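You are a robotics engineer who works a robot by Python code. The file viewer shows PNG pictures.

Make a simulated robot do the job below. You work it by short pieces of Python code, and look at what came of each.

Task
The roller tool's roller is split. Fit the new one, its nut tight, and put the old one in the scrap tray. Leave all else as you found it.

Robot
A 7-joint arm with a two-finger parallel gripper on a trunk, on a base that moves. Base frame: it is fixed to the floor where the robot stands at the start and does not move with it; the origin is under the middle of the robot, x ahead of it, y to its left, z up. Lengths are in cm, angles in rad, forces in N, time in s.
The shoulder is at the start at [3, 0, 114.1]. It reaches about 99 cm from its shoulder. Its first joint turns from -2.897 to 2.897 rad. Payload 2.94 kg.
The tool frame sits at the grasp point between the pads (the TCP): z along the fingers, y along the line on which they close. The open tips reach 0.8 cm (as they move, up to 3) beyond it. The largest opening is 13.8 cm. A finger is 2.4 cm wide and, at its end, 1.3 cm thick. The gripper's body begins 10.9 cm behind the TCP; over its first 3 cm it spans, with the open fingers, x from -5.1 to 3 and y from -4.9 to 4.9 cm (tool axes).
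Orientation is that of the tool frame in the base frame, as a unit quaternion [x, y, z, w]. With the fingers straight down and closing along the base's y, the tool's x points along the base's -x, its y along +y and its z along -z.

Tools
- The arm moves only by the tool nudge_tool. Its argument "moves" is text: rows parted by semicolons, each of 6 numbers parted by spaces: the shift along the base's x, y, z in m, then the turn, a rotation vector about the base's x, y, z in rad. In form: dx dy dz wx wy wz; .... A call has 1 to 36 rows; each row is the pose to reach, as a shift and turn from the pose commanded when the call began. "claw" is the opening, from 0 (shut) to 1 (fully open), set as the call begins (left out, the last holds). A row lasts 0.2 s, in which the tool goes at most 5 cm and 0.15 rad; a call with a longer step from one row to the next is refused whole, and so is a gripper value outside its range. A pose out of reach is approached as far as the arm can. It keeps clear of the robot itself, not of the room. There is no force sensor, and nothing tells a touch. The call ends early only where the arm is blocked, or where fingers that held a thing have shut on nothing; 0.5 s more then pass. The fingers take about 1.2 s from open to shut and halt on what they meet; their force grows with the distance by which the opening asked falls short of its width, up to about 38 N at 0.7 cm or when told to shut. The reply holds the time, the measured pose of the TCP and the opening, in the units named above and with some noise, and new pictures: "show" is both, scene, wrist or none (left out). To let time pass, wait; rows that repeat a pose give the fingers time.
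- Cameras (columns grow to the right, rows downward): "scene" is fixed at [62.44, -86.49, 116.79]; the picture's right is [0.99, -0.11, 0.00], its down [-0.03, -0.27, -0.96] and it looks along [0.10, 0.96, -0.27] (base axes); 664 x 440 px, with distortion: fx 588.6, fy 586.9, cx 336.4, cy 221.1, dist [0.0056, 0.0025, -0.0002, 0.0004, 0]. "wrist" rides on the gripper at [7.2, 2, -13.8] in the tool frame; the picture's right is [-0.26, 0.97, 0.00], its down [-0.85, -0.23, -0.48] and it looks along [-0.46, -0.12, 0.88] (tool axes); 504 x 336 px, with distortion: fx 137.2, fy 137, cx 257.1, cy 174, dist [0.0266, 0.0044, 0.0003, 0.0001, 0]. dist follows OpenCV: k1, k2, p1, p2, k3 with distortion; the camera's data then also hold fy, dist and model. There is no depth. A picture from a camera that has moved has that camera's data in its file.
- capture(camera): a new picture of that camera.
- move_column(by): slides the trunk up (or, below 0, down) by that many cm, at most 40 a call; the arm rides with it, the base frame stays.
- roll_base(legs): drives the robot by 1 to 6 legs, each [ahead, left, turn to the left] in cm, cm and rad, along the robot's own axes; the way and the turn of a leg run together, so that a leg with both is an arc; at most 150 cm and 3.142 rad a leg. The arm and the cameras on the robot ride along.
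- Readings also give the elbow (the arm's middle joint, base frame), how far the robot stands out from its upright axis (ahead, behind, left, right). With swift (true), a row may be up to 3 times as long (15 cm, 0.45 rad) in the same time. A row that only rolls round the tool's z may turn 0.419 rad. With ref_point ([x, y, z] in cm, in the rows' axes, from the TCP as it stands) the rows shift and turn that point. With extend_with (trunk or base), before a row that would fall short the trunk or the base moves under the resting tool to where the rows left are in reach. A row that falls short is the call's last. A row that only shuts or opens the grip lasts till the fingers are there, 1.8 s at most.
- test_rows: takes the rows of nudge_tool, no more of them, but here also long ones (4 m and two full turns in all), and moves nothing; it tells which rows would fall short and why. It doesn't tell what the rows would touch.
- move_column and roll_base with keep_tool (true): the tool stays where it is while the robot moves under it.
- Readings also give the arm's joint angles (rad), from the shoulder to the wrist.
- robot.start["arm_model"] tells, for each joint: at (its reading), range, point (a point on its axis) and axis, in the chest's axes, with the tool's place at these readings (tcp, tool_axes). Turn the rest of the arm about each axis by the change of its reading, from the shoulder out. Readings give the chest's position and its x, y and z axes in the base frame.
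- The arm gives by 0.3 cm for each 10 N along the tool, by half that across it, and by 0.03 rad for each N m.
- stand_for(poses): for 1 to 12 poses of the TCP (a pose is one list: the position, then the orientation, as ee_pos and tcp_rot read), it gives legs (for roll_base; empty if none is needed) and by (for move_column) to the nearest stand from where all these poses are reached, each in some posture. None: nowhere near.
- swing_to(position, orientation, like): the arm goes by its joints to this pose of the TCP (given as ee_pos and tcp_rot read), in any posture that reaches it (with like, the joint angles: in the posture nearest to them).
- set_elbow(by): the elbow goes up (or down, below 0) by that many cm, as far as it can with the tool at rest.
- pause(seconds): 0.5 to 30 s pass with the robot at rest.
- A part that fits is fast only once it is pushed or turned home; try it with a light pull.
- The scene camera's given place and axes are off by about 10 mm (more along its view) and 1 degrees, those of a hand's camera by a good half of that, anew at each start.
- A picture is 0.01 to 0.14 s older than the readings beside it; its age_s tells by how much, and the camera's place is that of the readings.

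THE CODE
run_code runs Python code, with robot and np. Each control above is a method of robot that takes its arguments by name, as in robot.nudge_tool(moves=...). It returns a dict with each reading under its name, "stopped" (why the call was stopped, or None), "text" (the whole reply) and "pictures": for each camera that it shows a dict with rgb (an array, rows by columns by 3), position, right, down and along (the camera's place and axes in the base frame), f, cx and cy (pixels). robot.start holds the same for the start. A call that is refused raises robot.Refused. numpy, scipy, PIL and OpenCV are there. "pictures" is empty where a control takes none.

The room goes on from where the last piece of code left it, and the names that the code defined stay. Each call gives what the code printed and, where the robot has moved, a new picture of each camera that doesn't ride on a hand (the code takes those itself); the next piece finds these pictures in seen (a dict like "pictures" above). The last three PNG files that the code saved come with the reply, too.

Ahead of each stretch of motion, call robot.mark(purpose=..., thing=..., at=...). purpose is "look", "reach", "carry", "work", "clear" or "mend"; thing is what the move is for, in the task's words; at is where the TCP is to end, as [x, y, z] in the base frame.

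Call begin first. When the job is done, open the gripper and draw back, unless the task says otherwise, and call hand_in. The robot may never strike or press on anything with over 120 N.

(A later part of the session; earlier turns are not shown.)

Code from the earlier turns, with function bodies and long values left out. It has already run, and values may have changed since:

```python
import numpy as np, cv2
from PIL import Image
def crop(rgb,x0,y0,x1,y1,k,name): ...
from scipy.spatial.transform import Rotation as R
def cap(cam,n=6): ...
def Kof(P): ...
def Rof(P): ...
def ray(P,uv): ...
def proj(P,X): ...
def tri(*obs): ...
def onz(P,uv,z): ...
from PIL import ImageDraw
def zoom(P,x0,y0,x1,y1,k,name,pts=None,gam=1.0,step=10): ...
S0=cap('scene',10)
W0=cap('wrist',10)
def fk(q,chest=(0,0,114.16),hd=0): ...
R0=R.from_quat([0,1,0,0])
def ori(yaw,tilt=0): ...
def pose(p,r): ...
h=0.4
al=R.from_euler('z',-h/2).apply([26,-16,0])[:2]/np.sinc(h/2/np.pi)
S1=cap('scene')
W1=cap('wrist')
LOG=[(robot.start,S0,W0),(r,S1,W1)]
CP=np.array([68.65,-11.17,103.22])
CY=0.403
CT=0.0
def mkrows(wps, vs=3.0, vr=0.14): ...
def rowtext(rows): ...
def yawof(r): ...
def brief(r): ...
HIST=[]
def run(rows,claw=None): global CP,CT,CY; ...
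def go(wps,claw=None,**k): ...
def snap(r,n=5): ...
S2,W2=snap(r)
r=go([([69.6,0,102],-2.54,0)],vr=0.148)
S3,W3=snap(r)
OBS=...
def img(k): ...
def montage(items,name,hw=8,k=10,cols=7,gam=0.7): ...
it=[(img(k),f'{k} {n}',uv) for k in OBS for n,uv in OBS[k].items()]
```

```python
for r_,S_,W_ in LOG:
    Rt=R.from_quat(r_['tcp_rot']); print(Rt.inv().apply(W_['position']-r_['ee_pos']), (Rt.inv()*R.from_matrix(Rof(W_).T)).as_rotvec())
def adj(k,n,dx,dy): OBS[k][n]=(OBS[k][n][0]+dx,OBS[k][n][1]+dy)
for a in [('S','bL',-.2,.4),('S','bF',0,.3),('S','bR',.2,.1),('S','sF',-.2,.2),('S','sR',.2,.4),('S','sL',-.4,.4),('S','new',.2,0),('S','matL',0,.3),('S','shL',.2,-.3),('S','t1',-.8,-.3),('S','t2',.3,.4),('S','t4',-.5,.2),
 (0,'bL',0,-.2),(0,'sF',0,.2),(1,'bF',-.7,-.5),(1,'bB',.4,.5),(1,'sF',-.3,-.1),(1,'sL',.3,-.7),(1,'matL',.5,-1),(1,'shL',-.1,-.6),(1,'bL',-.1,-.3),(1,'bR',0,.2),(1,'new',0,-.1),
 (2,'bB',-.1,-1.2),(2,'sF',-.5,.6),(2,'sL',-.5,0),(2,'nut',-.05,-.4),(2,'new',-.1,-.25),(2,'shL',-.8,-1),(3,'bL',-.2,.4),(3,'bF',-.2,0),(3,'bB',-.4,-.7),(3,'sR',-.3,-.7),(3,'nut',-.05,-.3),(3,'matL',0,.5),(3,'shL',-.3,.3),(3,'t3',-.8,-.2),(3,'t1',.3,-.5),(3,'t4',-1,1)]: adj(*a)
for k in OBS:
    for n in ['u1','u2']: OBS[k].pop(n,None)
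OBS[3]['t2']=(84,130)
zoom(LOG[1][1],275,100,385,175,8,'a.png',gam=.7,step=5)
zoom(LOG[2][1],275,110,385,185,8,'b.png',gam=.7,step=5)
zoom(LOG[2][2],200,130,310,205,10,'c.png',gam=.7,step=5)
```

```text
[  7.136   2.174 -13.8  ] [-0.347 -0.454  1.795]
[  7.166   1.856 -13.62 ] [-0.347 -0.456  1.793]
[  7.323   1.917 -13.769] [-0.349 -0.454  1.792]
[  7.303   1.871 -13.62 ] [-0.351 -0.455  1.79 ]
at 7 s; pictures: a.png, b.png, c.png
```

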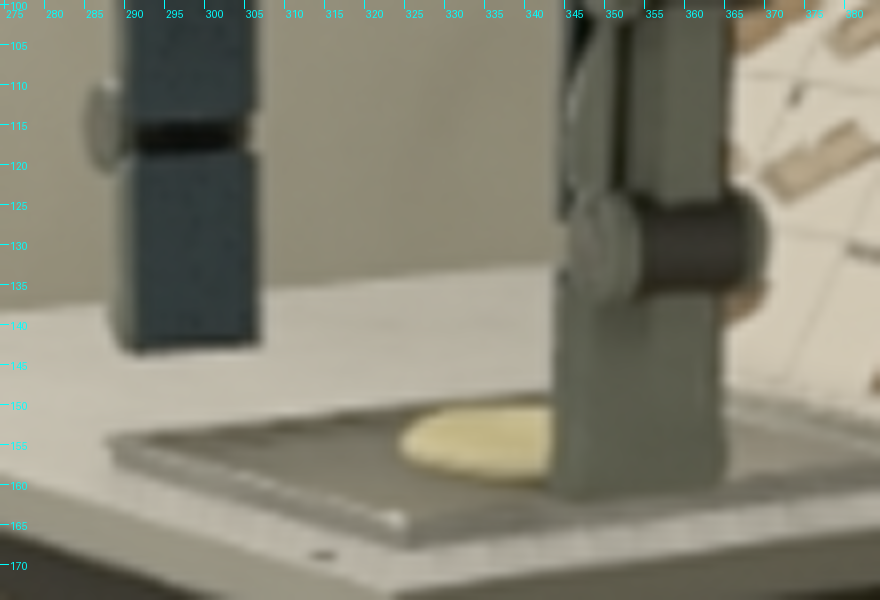

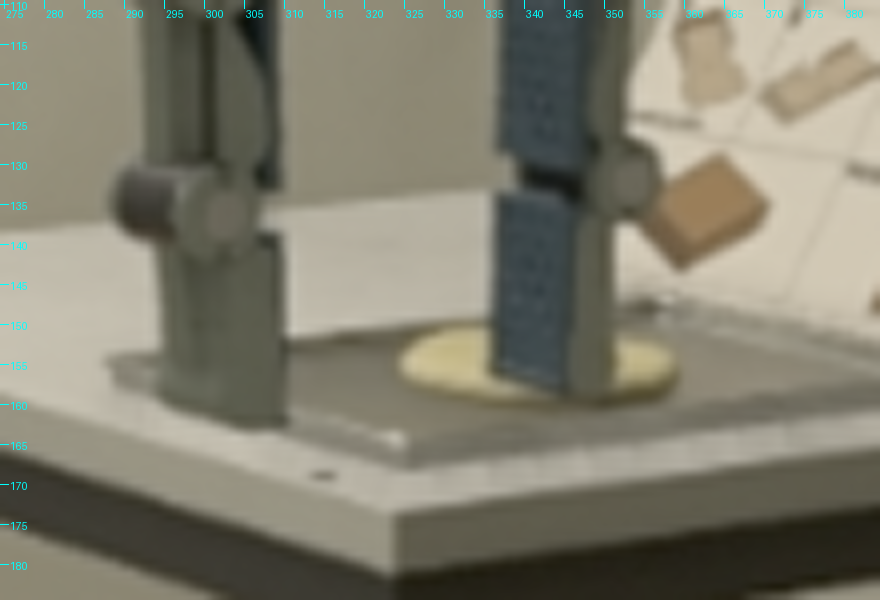

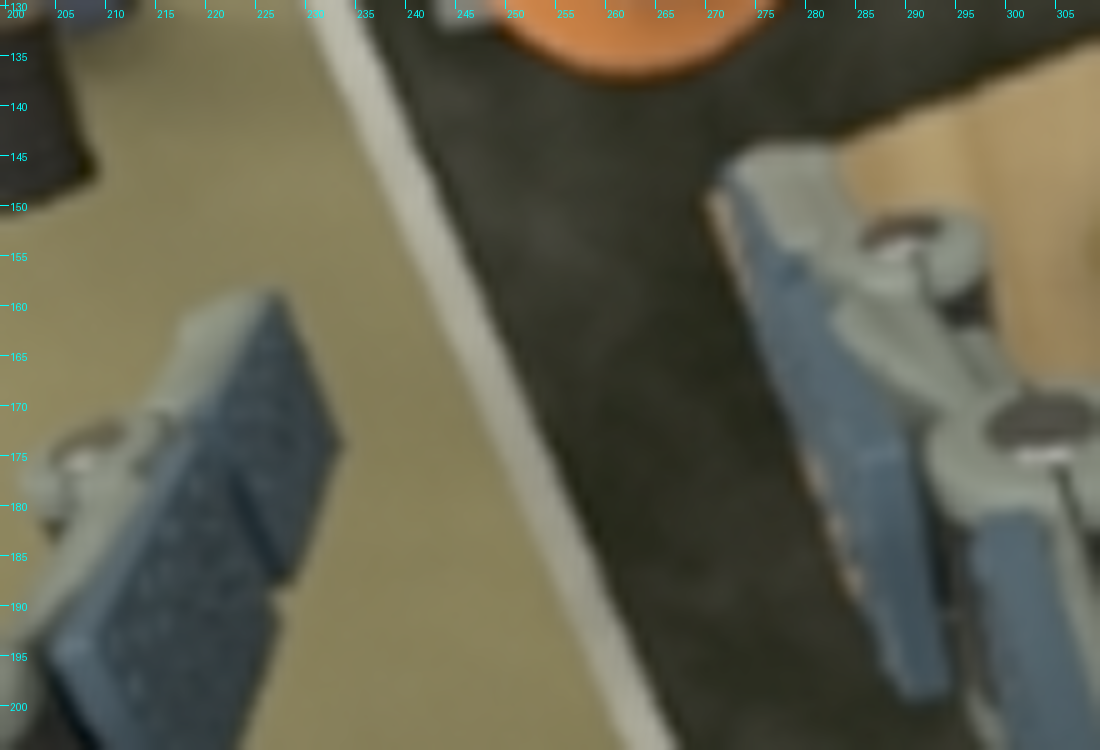

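```python
from scipy.optimize import least_squares
Rm=R.from_matrix([ (R.from_quat(r_['tcp_rot']).inv()*R.from_matrix(Rof(W_).T)).as_matrix() for r_,S_,W_ in LOG]).mean(); tm=np.array([7.2,1.97,-13.77])
print(Rm.as_matrix().T)
def toolcam(W):
    Rt=R.from_matrix(Rof(W).T)*Rm.inv(); return W['position']-Rt.apply(tm),Rt
for r_,S_,W_ in LOG:
    p,Rt=toolcam(W_); f=fk(r_['joint angles'],r_['chest position'],np.arctan2(r_['chest axes'][0][1],r_['chest axes'][0][0]))
    print(p,r_['ee_pos'],f[0],(Rt*R0.inv()).as_euler('zyx'),(R.from_quat(r_['tcp_rot'])*R0.inv()).as_euler('zyx'),(R.from_matrix(f[1])*R0.inv()).as_euler('zyx'))
TIPS=[('S',0,1,1,(101.8,144.5)),('S',0,-1,1,(122,144.5)),('S',0,-1,-1,(89,166.5)),
('S',1,1,1,(291.3,143.7)),('S',1,-1,1,(307,142.7)),('S',1,1,-1,(343.3,161)),
('S',2,1,1,(335.7,156.3)),('S',2,-1,1,(344.3,159)),('S',2,-1,-1,(310.2,162.5)),
('S',3,1,-1,(317.2,156.7)),('S',3,-1,-1,(304.7,158)),('S',3,-1,1,(329.7,164)),
('W',0,1,-1,(190.3,174)),('W',0,-1,-1,(199.7,190)),('W',0,1,1,(313.5,142.3)),('W',0,-1,1,(315,162)),
('W',2,1,-1,(227.3,158.3)),('W',2,-1,-1,(234,173.7)),('W',2,1,1,(271.3,146.7))]
def moved(P,d):
    Q=dict(P);Rc=Rof(P).T;Q['position']=P['position']+Rc@d[:3];M=Rc@R.from_rotvec(d[3:]).as_matrix();Q['right'],Q['down'],Q['along']=M.T;return Q
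def wcam(W,p,Rt,d):
    Q=dict(W);Q['position']=p+Rt.apply(tm);Q['right'],Q['down'],Q['along']=(Rt*Rm).as_matrix().T;return moved(Q,d)
def ba(sp=0.07,sr=0.002):
    global BA
    names=sorted({n for k in OBS for n in OBS[k]}); ks=sorted({k for k in OBS if k!='S'}|{t[1] for t in TIPS})
    X0=[tri(*[(img(k),OBS[k][n]) for k in OBS if n in OBS[k]])[0] for n in names]
    base={}
    for k in ks:
        p,Rt=toolcam(LOG[k][2]); base[k]=((p+LOG[k][0]['ee_pos'])/2,R.from_quat([Rt.as_quat(),LOG[k][0]['tcp_rot']]).mean())
    gaps=sorted({round(LOG[t[1]][0]['finger_gap'],1) for t in TIPS})
    def un(x):
        i=14+len(gaps);T={k:(base[k][0]+x[i+6*j:i+6*j+3],R.from_rotvec(x[i+6*j+3:i+6*j+6])*base[k][1]) for j,k in enumerate(ks)}
        return x[:6],x[6:12],x[12],x[13],dict(zip(gaps,x[14:i])),T,x[i:i+6*len(ks)],dict(zip(names,x[i+6*len(ks):].reshape(-1,3)))
    def res(x,v=False):
        ds,dw,hw,dg,zt,T,dT,X=un(x);C={'S':moved(S0,ds)}
        for k in ks:C[k]=wcam(LOG[k][2],*T[k],dw)
        e=[ds/[1,1,1.5,.017,.017,.017],dw/[.6,.6,.9,.01,.01,.01],[(hw-1.15)/.1,dg/.05,(zt[13.8]-.8)/.1],(dT.reshape(-1,6)/([sp]*3+[sr]*3)).ravel()]
        for k in OBS:
            ns=list(OBS[k]);d=proj(C[k],[X[n] for n in ns])-[OBS[k][n] for n in ns]
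            if v: print(k,{n:tuple(np.round(a,1).tolist()) for n,a in zip(ns,d)})
            e.append((d/np.array([[.2 if n in('nut','new','axle') else (1.2 if n[0]=='t' else .5)] for n in ns])).ravel())
        for c,k,sx,sy,uv in TIPS:
            g=LOG[k][0]['finger_gap'];Y=T[k][0]+T[k][1].apply([sx*hw,sy*(g/2+dg),zt[round(g,1)]])
            d=proj(C['S' if c=='S' else k],Y)[0]-uv;e.append(d/.5)
            if v: print(c,k,sx,sy,d.round(1),end='; ')
        for grp in (['bL','bF','bR','bB'],['sF','sR','sL'],['t1','t2','t3','t4']):
            z=np.array([X[n][2] for n in grp]);e.append((z-z.mean())/.02)
        return np.concatenate(e)
    x0=np.r_[np.zeros(12),1.15,0,[2]*len(gaps),np.zeros(6*len(ks)),np.ravel(X0)]
    o=least_squares(res,x0,loss='soft_l1',f_scale=2,x_scale='jac');res(o.x,True)
    sd=np.sqrt(np.diag(np.linalg.inv(o.jac.T@o.jac)))
    ds,dw,hw,dg,zt,T,dT,X=un(o.x);sX=un(sd)[-1]
    print('\ncost',o.cost,'ds',ds,'dw',dw,hw,dg,zt);print(dT.reshape(-1,6))
    for n in X:print(n,X[n],sX[n])
    BA=dict(ds=ds,dw=dw,zt=zt,T=T,X=X,hw=hw)
ba()
```

```text
[[-0.261  0.965 -0.   ]
 [-0.848 -0.23  -0.477]
 [-0.46  -0.125  0.879]]
[ 41.342 -12.558 103.27 ] [41.3, -12.75, 103.25] [ 41.278 -12.802 103.287] [-0.     0.001  0.   ] [ 0.002  0.    -0.   ] [-0.001 -0.001 -0.001]
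[ 68.725 -11.289 103.058] [68.65, -11.17, 103.21] [ 68.686 -11.362 103.237] [ 0.402  0.    -0.001] [ 0.403  0.    -0.   ] [ 0.401  0.001 -0.   ]
[ 69.277  -4.361 102.958] [69.37, -4.45, 102.96] [ 69.411  -4.453 102.989] [-1.077  0.003  0.002] [-1.078  0.003  0.002] [-1.077 -0.     0.002]
[ 69.746   0.101 101.804] [69.73, -0.0, 101.94] [ 69.755   0.047 101.979] [-2.542 -0.002 -0.   ] [-2.545 -0.004  0.001] [-2.542 -0.002  0.   ]
S {'bL': (-0.5, -0.3), 'bF': (0.1, 0.2), 'bR': (0.2, -0.2), 'sF': (-0.4, 0.4), 'sR': (0.5, -0.2), 'sL': (0.2, -0.3), 'nut': (0.0, 0.0), 'new': (0.0, -0.0), 'matL': (-0.1, -0.2), 'shL': (-0.5, 0.2), 't1': (0.7, 0.4), 't2': (0.5, 0.5), 't3': (-0.1, -0.2), 't4': (-0.2, 0.0)}
0 {'bL': (0.1, 0.5), 'bF': (0.2, -0.0), 'bR': (-0.2, -0.5), 'bB': (-0.0, -0.2), 'sF': (0.3, 0.3), 'sR': (-0.3, -0.2), 'nut': (-0.1, 0.1), 'matL': (0.1, -0.4), 'shL': (0.2, 0.2), 't1': (-1.6, -0.1), 't2': (0.7, 0.1)}
1 {'bL': (-0.1, 0.2), 'bF': (0.0, -0.1), 'bR': (0.0, -0.4), 'bB': (0.1, -0.2), 'sF': (0.1, -0.0), 'sR': (0.1, -0.4), 'sL': (0.3, -0.0), 'new': (0.1, -0.1), 'matL': (-0.1, 0.3), 'shL': (0.1, 0.1)}
2 {'bB': (-0.1, 0.1), 'sF': (0.7, -0.0), 'sL': (-0.1, 0.2), 'nut': (-0.0, -0.0), 'new': (-0.0, -0.0), 'shL': (0.1, 0.2)}
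3 {'bL': (0.4, -0.2), 'bF': (-0.2, 0.0), 'bB': (0.0, -0.1), 'sR': (-0.2, 0.3), 'nut': (-0.1, 0.0), 'new': (0.0, 0.0), 'matL': (0.3, 0.2), 'shL': (0.1, -0.2), 't1': (-8.8, 4.0), 't2': (0.5, 0.3), 't3': (0.1, -0.2), 't4': (0.0, -0.4)}
S 0 1 1 [0.3 0.3]; S 0 -1 1 [-1.8  0.2]; S 0 -1 -1 [ 0.5 -0.6]; S 1 1 1 [0.5 0.1]; S 1 -1 1 [-0.1 -0.1]; S 1 1 -1 [-0.6  0.4]; S 2 1 1 [-0.4 -0.1]; S 2 -1 1 [ 0.2 -0.2]; S 2 -1 -1 [0.2 0.3]; S 3 1 -1 [-0.  -0.2]; S 3 -1 -1 [0.5 0.2]; S 3 -1 1 [-0.2  0.1]; W 0 1 -1 [-0.2  0.3]; W 0 -1 -1 [-0.3  0.2]; W 0 1 1 [-0.1 -0.3]; W 0 -1 1 [-0.1 -0.1]; W 2 1 -1 [0.3 0. ]; W 2 -1 -1 [-0.1  0.2]; W 2 1 1 [ 0.5 -0.2]; 
cost 41.99876442432695 ds [-0.481  0.858  1.548 -0.017  0.004 -0.01 ] dw [0.458 0.293 0.874 0.001 0.009 0.009] 1.1476000778189548 0.0546878074540771 {5.5: np.float64(2.906967037358593), 13.8: np.float64(0.7854655993825485)}
[[ 0.008 -0.046 -0.012  0.001  0.001 -0.001]
 [ 0.027  0.052  0.011  0.     0.001  0.   ]
 [ 0.004 -0.017 -0.049 -0.001 -0.    -0.   ]
 [-0.038  0.009  0.056  0.     0.     0.   ]]
bB [89.891 -0.267 74.264] [0.119 0.11  0.17 ]
bF [ 85.594 -24.083  74.267] [0.109 0.115 0.168]
bL [75.839 -9.981 74.259] [0.09  0.107 0.169]
bR [ 99.643 -14.442  74.263] [0.153 0.154 0.17 ]
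matL [44.072 24.035 73.394] [0.127 0.185 0.215]
new [90.359 -8.02  88.323] [0.093 0.079 0.139]
nut [69.986  0.092 94.17 ] [0.05  0.051 0.123]
sF [66.744 -6.694 74.8  ] [0.082 0.099 0.169]
sL [57.728 15.573 74.795] [0.097 0.127 0.17 ]
sR [76.916 -2.439 74.796] [0.094 0.106 0.169]
shL [84.491 16.926 73.9  ] [0.121 0.143 0.23 ]
t1 [46.094 33.879 75.325] [0.223 0.402 0.282]
t2 [54.126 42.101 75.325] [0.21  0.336 0.282]
t3 [40.229 55.709 75.325] [0.329 0.483 0.282]
t4 [32.262 47.612 75.326] [0.336 0.477 0.282]
at 7 s; pictures: none, as the robot has not moved
```

```python
OBS[3].pop('t1')
def SC(S): return moved(S,BA['ds'])
def tp(k):
    if k in BA['T']: return BA['T'][k]
    p,Rt=toolcam(LOG[k][2]); return (p+LOG[k][0]['ee_pos'])/2,R.from_quat([Rt.as_quat(),LOG[k][0]['tcp_rot']]).mean()
def WC(k):
    k=k%len(LOG); return wcam(LOG[k][2],*tp(k),BA['dw'])
def circ(c,rad,n=36):
    a=np.arange(n)*2*np.pi/n; return np.array(c)+rad*np.c_[np.cos(a),np.sin(a),0*a]
AX=BA['X']['nut'][:2].copy(); NW=BA['X']['new'][:2].copy()
def zat(S,uv,xy,front=0):
    o,d=ray(SC(S),uv); D=np.linalg.norm(np.array(xy)-o[:2])-front; return o+d*D/np.linalg.norm(d[:2])
for n,uv,f in [('nutL',(315.8,195),0),('nutR',(333.7,192),0),('nut bot',(325,200.7),1.35),('neck bot',(325,203.2),.85),('capL',(305.5,203),0),('capR',(344.3,203),0),('cap top',(325,207.2),2.9),('cap bot',(325,214),2.9),('rolL',(308.8,222),0),('rolR',(340.3,222),0),('rol bot',(324.5,301),2.4),('low cap bot',(324.5,308.5),2.9)]:
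    print(n,zat(S0,uv,AX,f))
for n,uv,f in [('L',(454.3,243),0),('R',(488.3,245),0),('bot',(466,338.5),2.4),('holeL',(468.3,243),0),('holeR',(474.5,243),0)]:
    print(n,zat(S0,uv,NW,f))
for uv in [(418.7,344),(464.3,366.3),(507.6,349.2)]: print(onz(SC(S0),uv,74.55))
pts=np.vstack([circ([*AX,94.17],1.35),circ([*AX,92.65],2.92),circ([*AX,91.6],2.92),circ([*AX,77.6],2.92),circ([*NW,88.3],2.4),circ([*NW,74.27],2.4)])
zoom(S0,280,180,510,350,5,'a.png',pts=proj(SC(S0),pts),gam=.7)
zoom(W3,225,110,285,170,16,'b.png',pts=proj(WC(3),pts))
zoom(W2,235,88,295,148,16,'c.png',pts=proj(WC(2),pts[:72]))
```

```text
nutL [68.644  0.205 93.7  ]
nutR [71.312 -0.041 94.182]
nut bot [69.899 -1.256 93.178]
neck bot [69.947 -0.758 92.659]
capL [67.101  0.31  92.455]
capR [72.914 -0.23  92.493]
cap top [69.761 -2.8   92.606]
cap bot [69.766 -2.8   91.571]
rolL [67.588  0.28  89.457]
rolR [72.356 -0.16  89.484]
rol bot [69.812 -2.302 77.428]
low cap bot [69.772 -2.801 76.397]
L [88.096 -7.229 88.105]
R [92.554 -8.86  88.245]
bot [ 89.851 -10.391  74.352]
holeL [89.949 -7.871 88.277]
holeR [90.758 -8.168 88.357]
[ 82.447 -11.749  74.55 ]
[ 87.024 -18.236  74.55 ]
[ 94.563 -14.32   74.55 ]
at 7 s; pictures: a.png, b.png, c.png
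```

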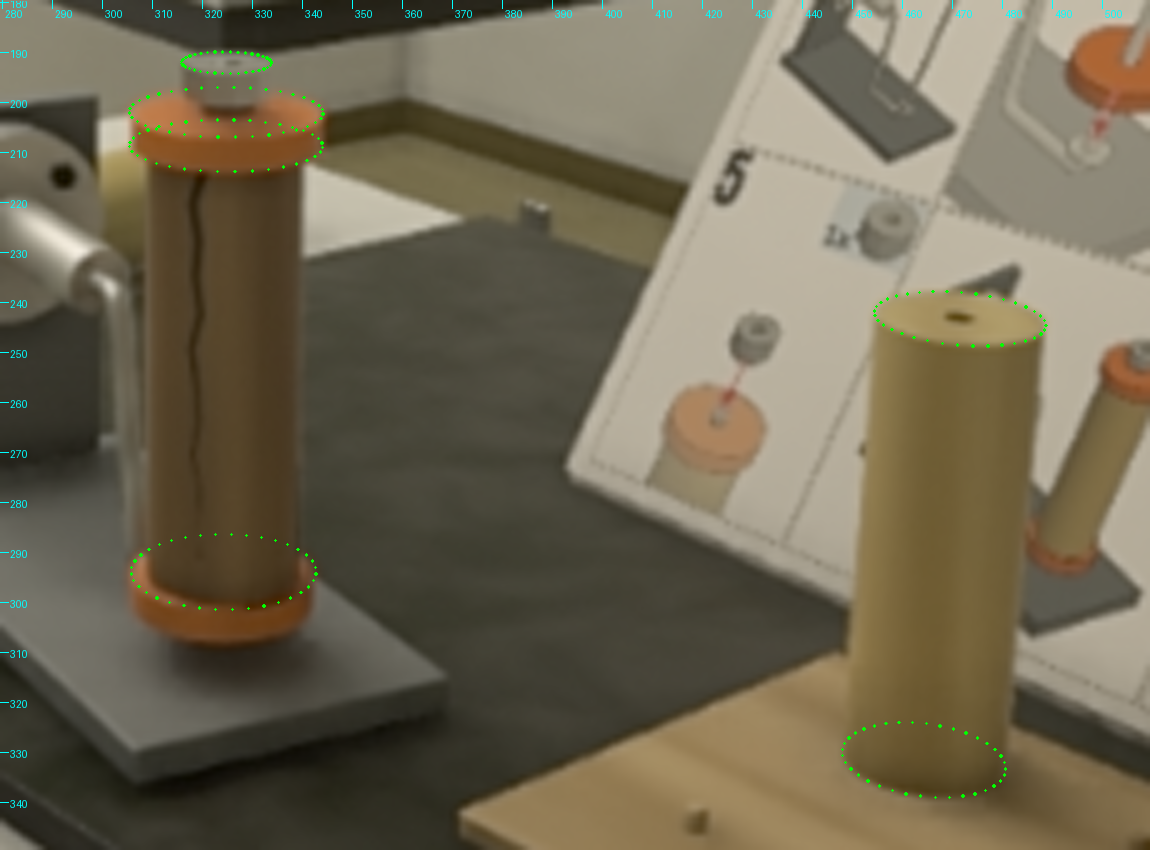

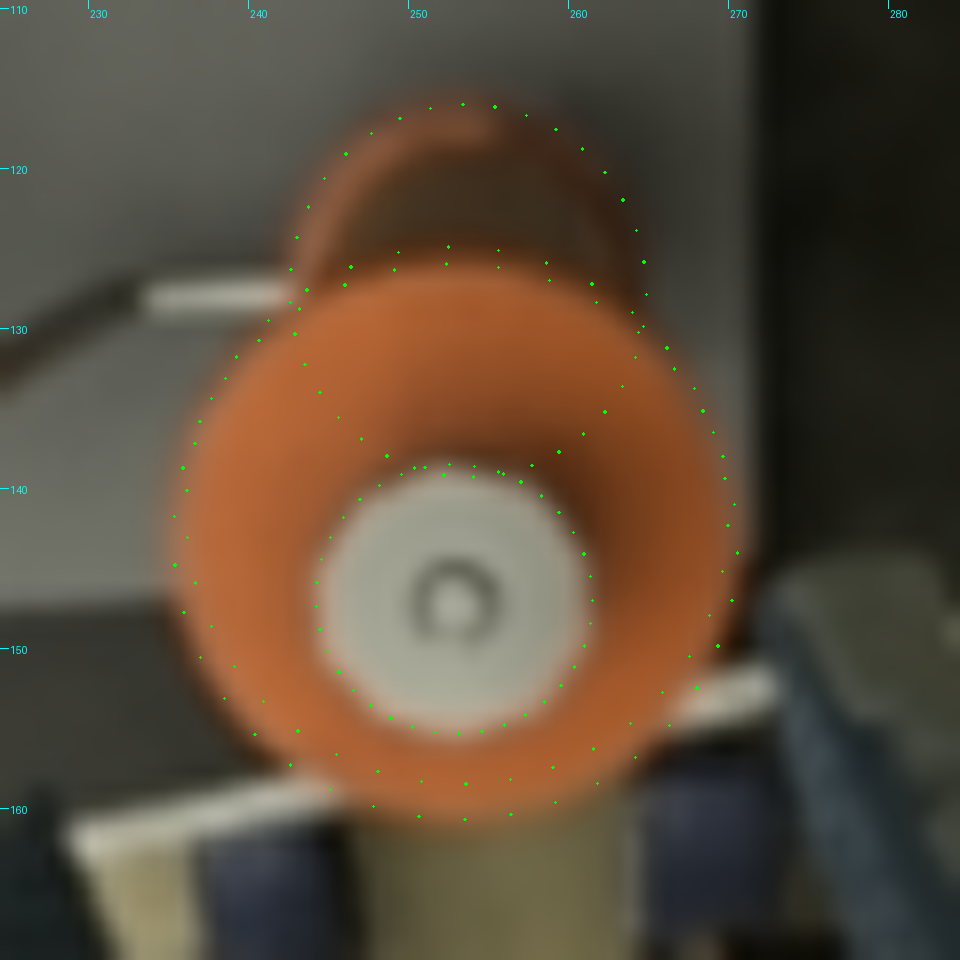

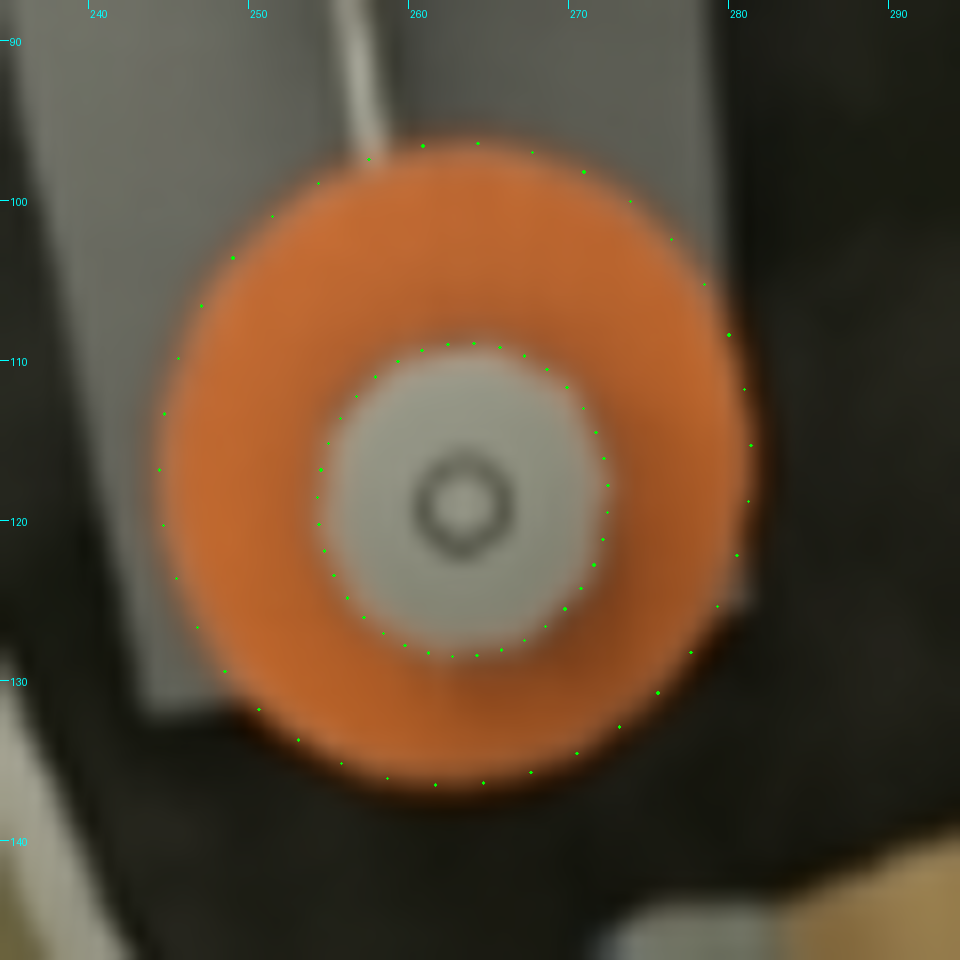

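```python
CP=CP+[.11,.07,-.08]; CY-=0.004
robot.mark(purpose='reach',thing='nut',at=[*map(float,AX),95.9])
r=go([([*AX,97.5],-2.62,0,2.5),([*AX,95.92],-2.62,0,0.9)],claw=0.3)
S,W=snap(r);print(tp(len(LOG)-1)[0])
def tippts(k,zt=2.96):
    k=k%len(LOG);p,Rt=tp(k);g=LOG[k][0]['finger_gap'];return p+Rt.apply([[sx*1.15,sy*(g/2+.05),zt] for sx in(1,-1) for sy in (1,-1)])
pts=np.vstack([circ([*AX,94.17],1.35),tippts(-1)])
zoom(S,290,160,360,225,14,'a.png',pts=proj(SC(S),pts[-4:]),gam=.7,step=5)
zoom(W,215,125,295,190,12,'b.png',pts=proj(WC(-1),pts),step=5)
```

```text
t 8.5 pos [69.94, 0.17, 96.03] err [-0.046  0.078  0.11 ] rot err [-0.004 -0.001  0.007] gap 4.12 q [-0.255, 0.422, -0.382, 1.97, 0.215, 0.789, 2.768] stopped None
log 4
[70.032  0.231 96.074]
at 9 s; pictures: scene, a.png, b.png
```

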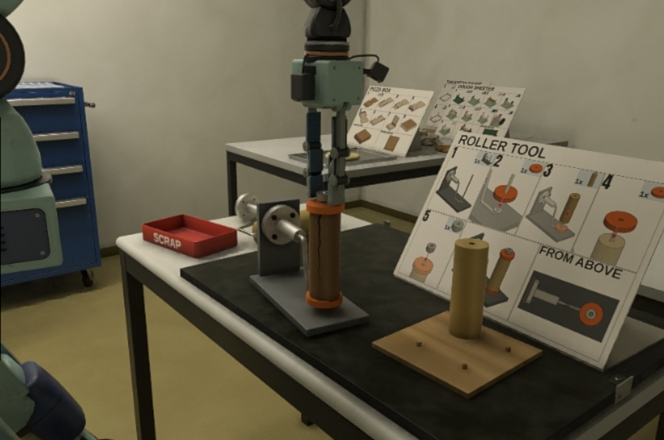

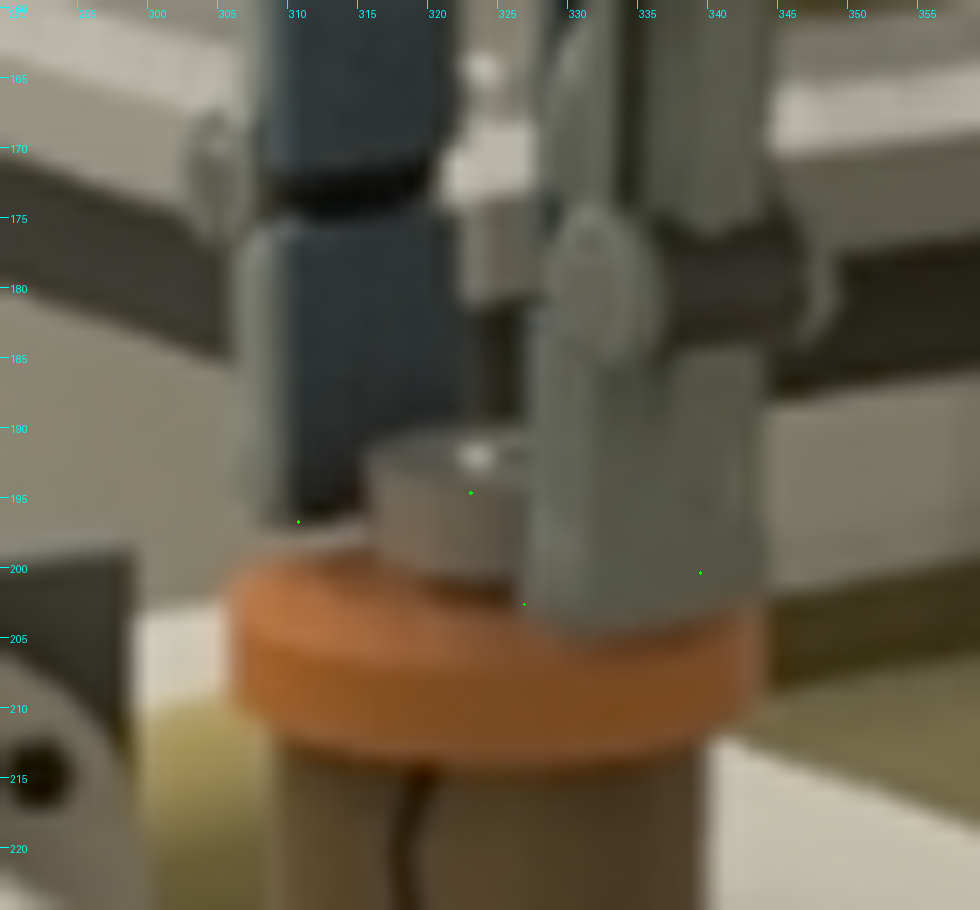

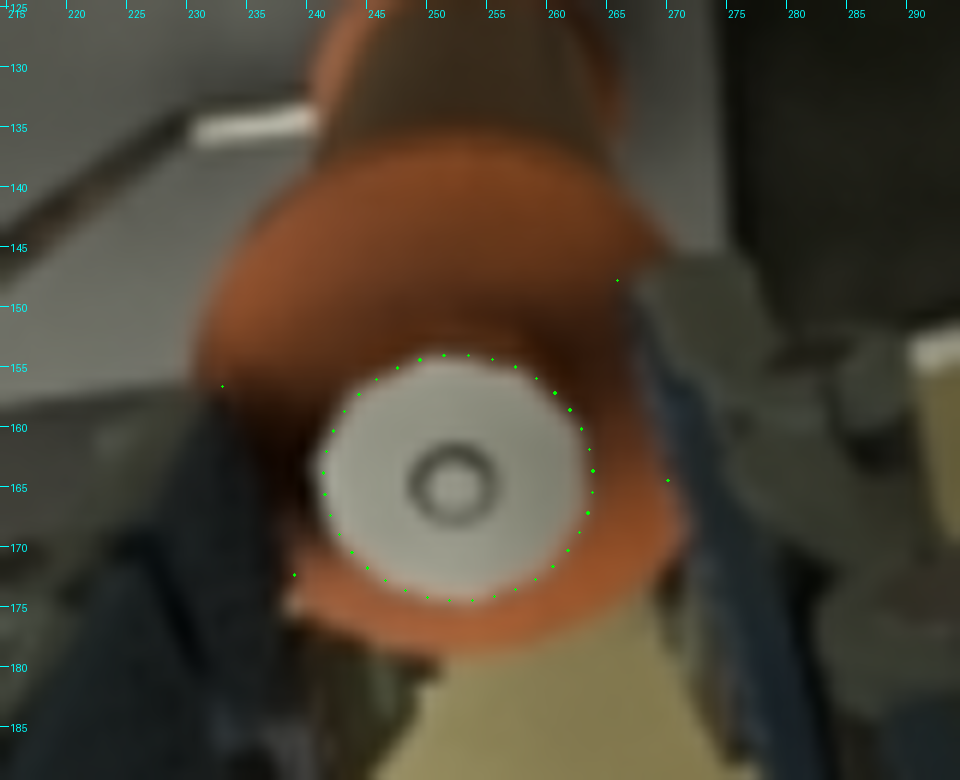

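```python
WT=wcam(W0,np.zeros(3),R.identity(),BA['dw'])  # wrist camera in the tool frame
print('nut in tool',onz(WT,(252.3,164.8),1.85))
robot.mark(purpose='work',thing='nut',at=[*map(float,AX),96.0])
r=go([(CP+[0,-.05,0],CY,0)],claw=0)
S,W=snap(r,3)
Wa=W
r=go([(CP+[0,0,0.08],CY+np.pi,0)],vr=0.3)
S,W=snap(r)
zoom(S,290,160,360,225,14,'a.png',gam=.7,step=5)
zoom(W,215,125,295,190,12,'b.png',step=5)
zoom(Wa,215,125,295,190,12,'c.png',step=5)
```

```text
nut in tool [-0.079  0.049  1.85 ]
t 9.3 pos [70.06, -0.08, 95.95] err [ 0.074 -0.122  0.03 ] rot err [0.    0.    0.009] gap 2.7 q [-0.253, 0.424, -0.38, 1.97, 0.218, 0.785, 2.763] stopped None
log 5
t 12.0 pos [69.98, -0.01, 95.99] err [-0.006 -0.052 -0.01 ] rot err [0.    0.    0.002] gap 2.5 q [0.311, 0.412, 0.291, 1.976, -0.164, 0.777, -0.045] stopped None
log 6
at 12 s; pictures: scene, a.png, b.png, c.png
```

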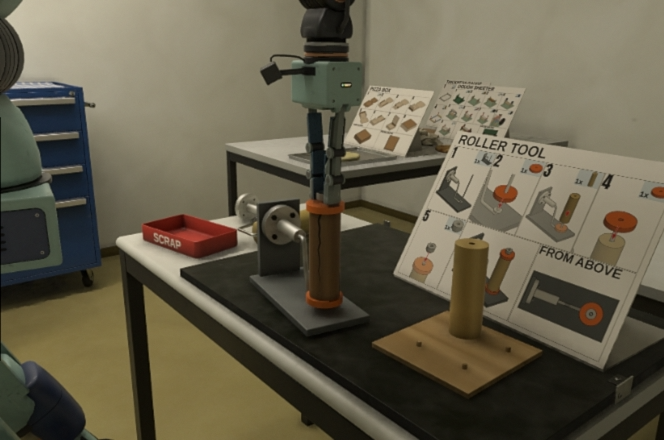

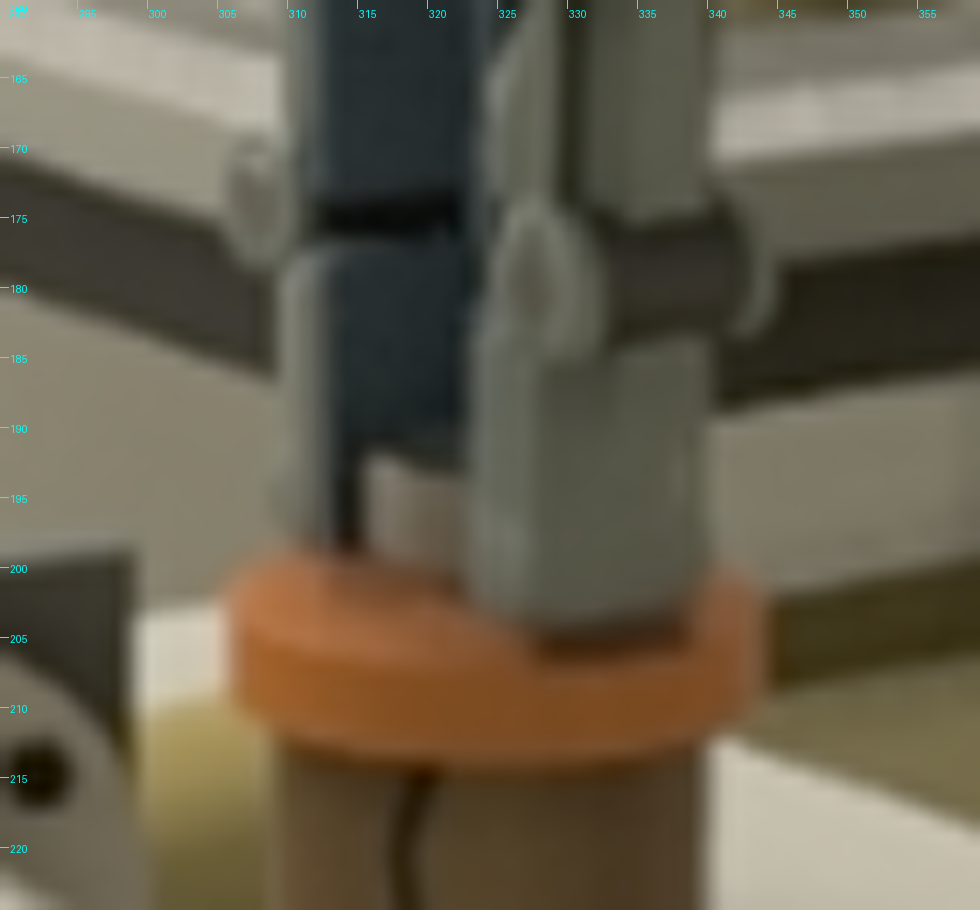

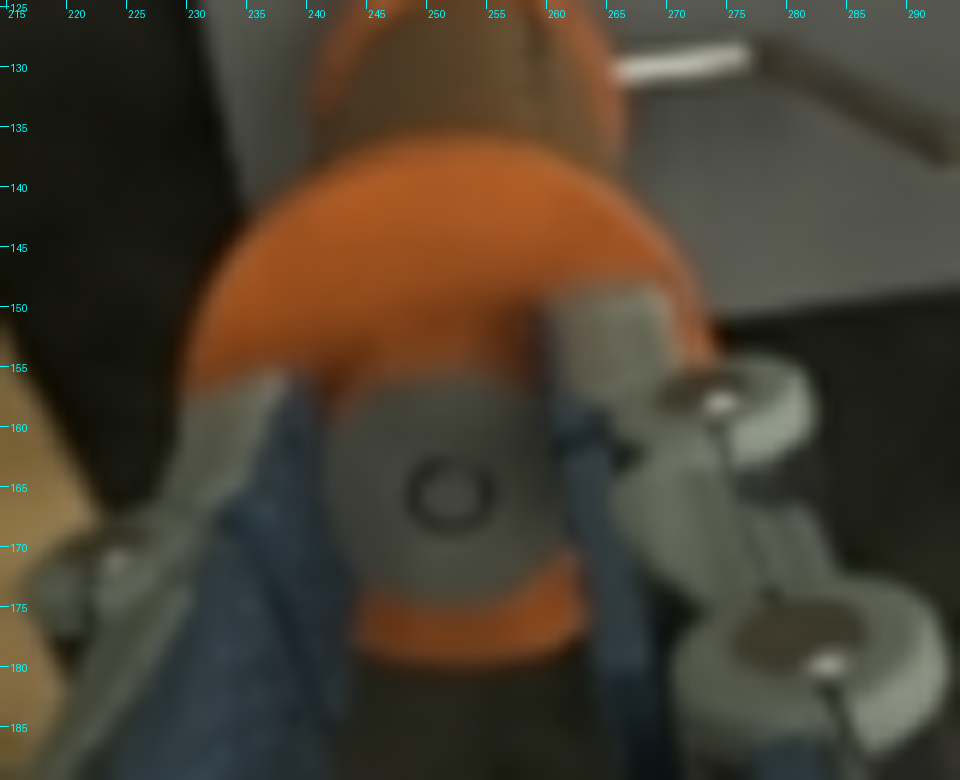

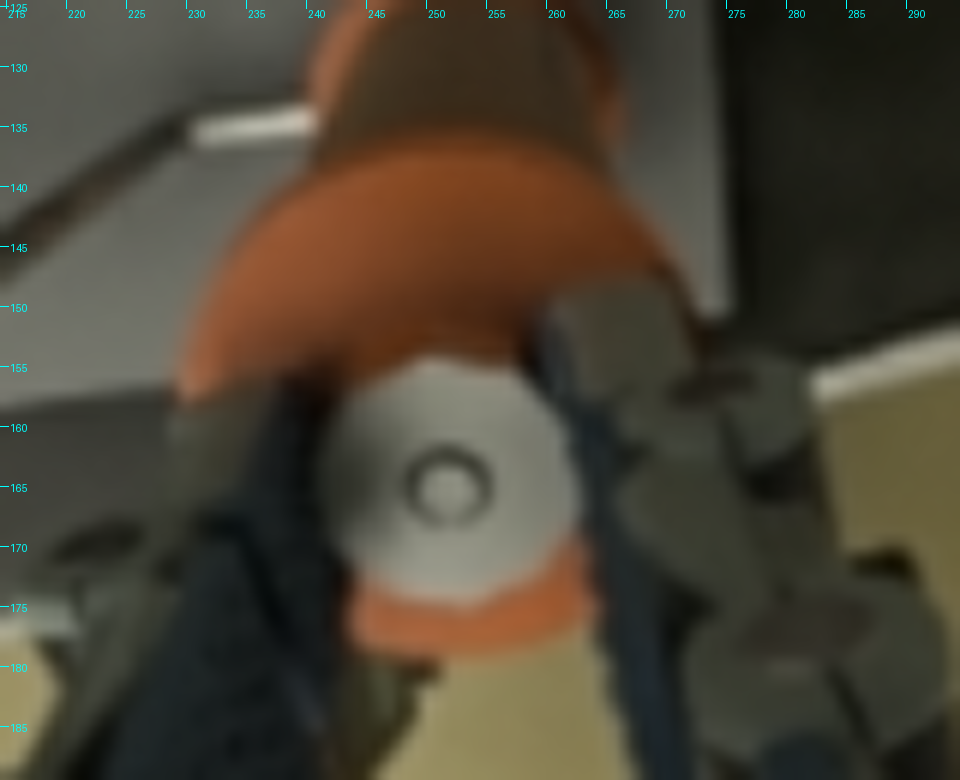

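```python
robot.mark(purpose='work',thing='nut',at=[*map(float,AX),96.4])
r=go([(CP+[0,0,0.1],CY+2.1,0),(CP+[0,0,0.4],CY+2.8,0)],vr=0.35)
S,W=snap(r)
zoom(S,290,160,360,225,14,'a.png',gam=.7,step=5)
zoom(W,215,125,295,190,12,'b.png',step=5,gam=.7)
print(tp(len(LOG)-1)[0])
```

```text
t 14.3 pos [70.05, -0.11, 96.13] err [ 0.064 -0.152 -0.27 ] rot err [ 0.004 -0.002  0.01 ] gap 2.5 q [0.824, 0.586, 0.951, 1.976, -0.613, 0.894, -2.478] stopped None
log 7
[70.084 -0.045 96.003]
at 14 s; pictures: scene, a.png, b.png
```

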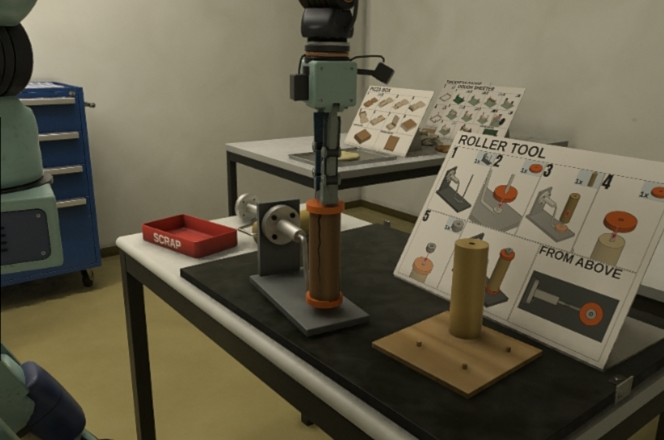

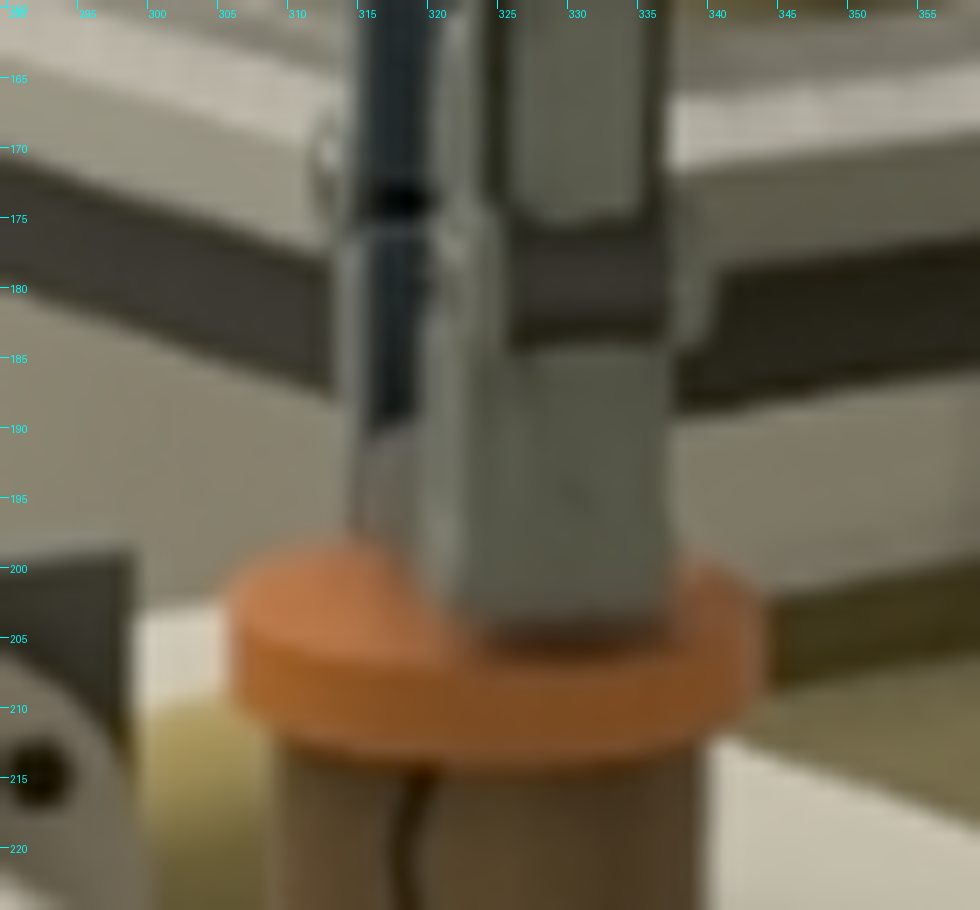

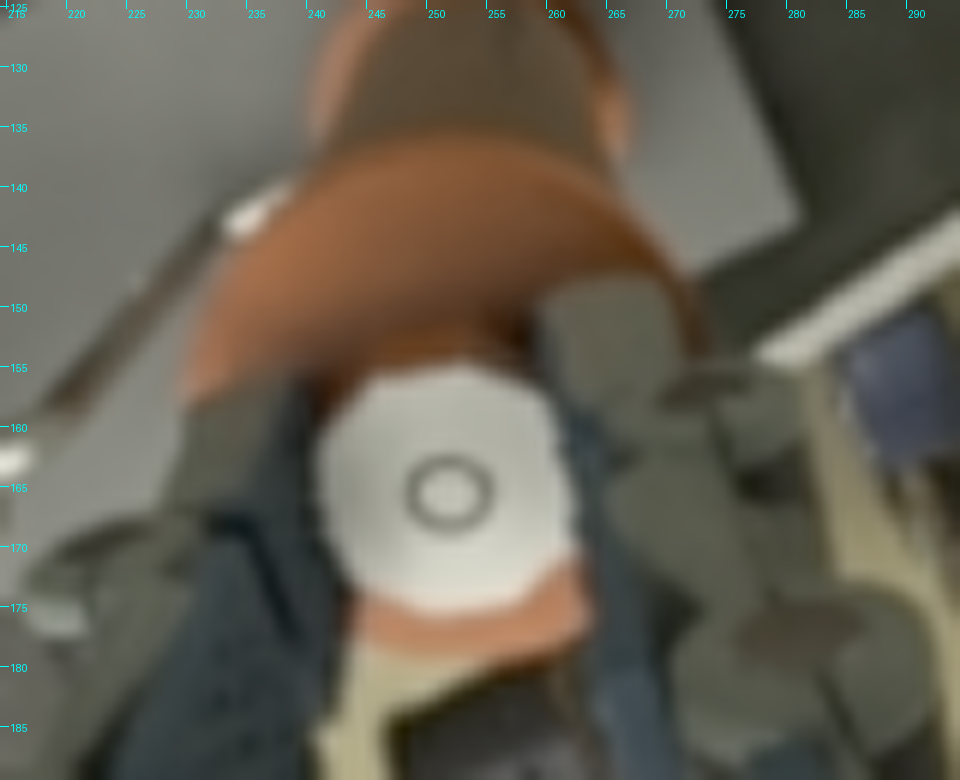

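```python
r=go([(CP+[0,0,0.03],CY+0.55,0)],vr=0.35)
S,W=snap(r)
zoom(S,290,160,360,225,14,'a.png',gam=.7,step=5)
zoom(W,215,125,295,190,12,'b.png',step=5,gam=.7)
print(tp(len(LOG)-1)[0],CY)
```

```text
t 15.0 pos [70.04, -0.07, 96.14] err [ 0.054 -0.112 -0.29 ] rot err [0.004 0.001 0.002] gap 2.5 q [0.911, 0.674, 1.091, 1.974, -0.738, 0.958, -2.922] stopped None
log 8
[70.123  0.032 96.097] 3.8715926535897927
at 15 s; pictures: scene, a.png, b.png
```

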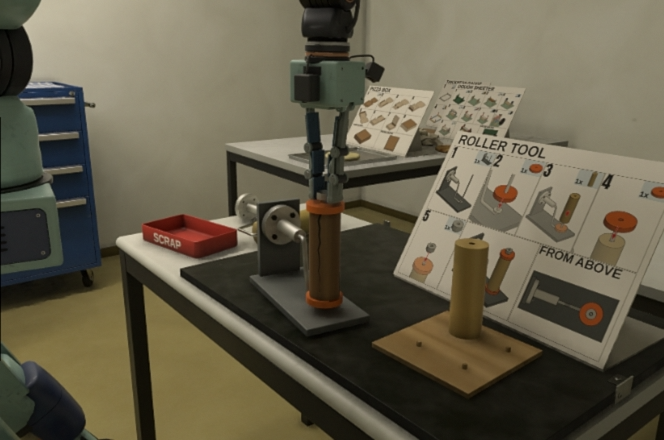

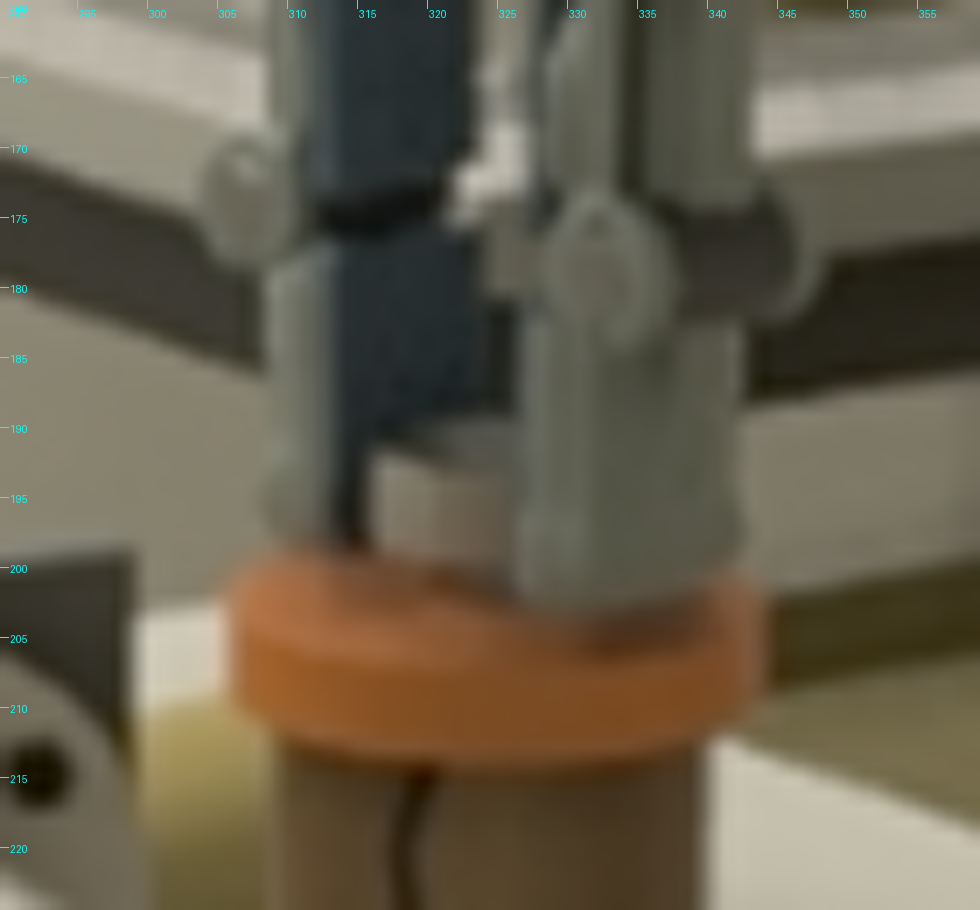

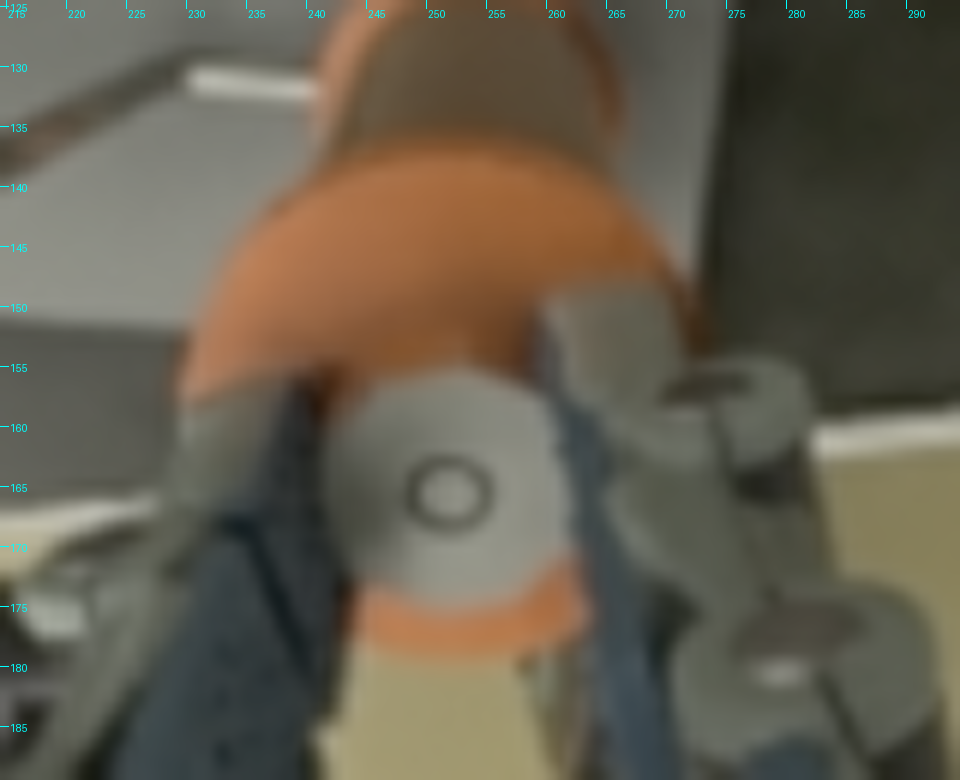

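```python
robot.mark(purpose='work',thing='nut',at=[*map(float,AX),96.0])
A2=np.array([69.97,0.06])
r=go([([*A2,96.1],CY,0)],claw=0.3)
r=go([([*A2,96.05],CY,0),([*A2,96.02],-2.62,0)],vr=0.41)
S,W=snap(r)
zoom(S,290,160,360,225,14,'a.png',gam=.7,step=5)
zoom(W,215,125,295,190,12,'b.png',step=5,gam=.7)
print(tp(len(LOG)-1)[0],CY)
```

```text
t 15.9 pos [70.09, -0.07, 96.29] err [ 0.12 -0.13  0.19] rot err [0.002 0.001 0.005] gap 4.17 q [0.927, 0.695, 1.117, 1.97, -0.764, 0.977, -2.906] stopped None
t 19.7 pos [69.93, -0.06, 96.07] err [-0.04 -0.12  0.05] rot err [ 0.002  0.001 -0.002] gap 4.17 q [-0.194, 0.415, -0.312, 1.972, 0.182, 0.782, 2.8] stopped None
log 9
[69.953 -0.041 95.974] -2.62
at 20 s; pictures: scene, a.png, b.png
```

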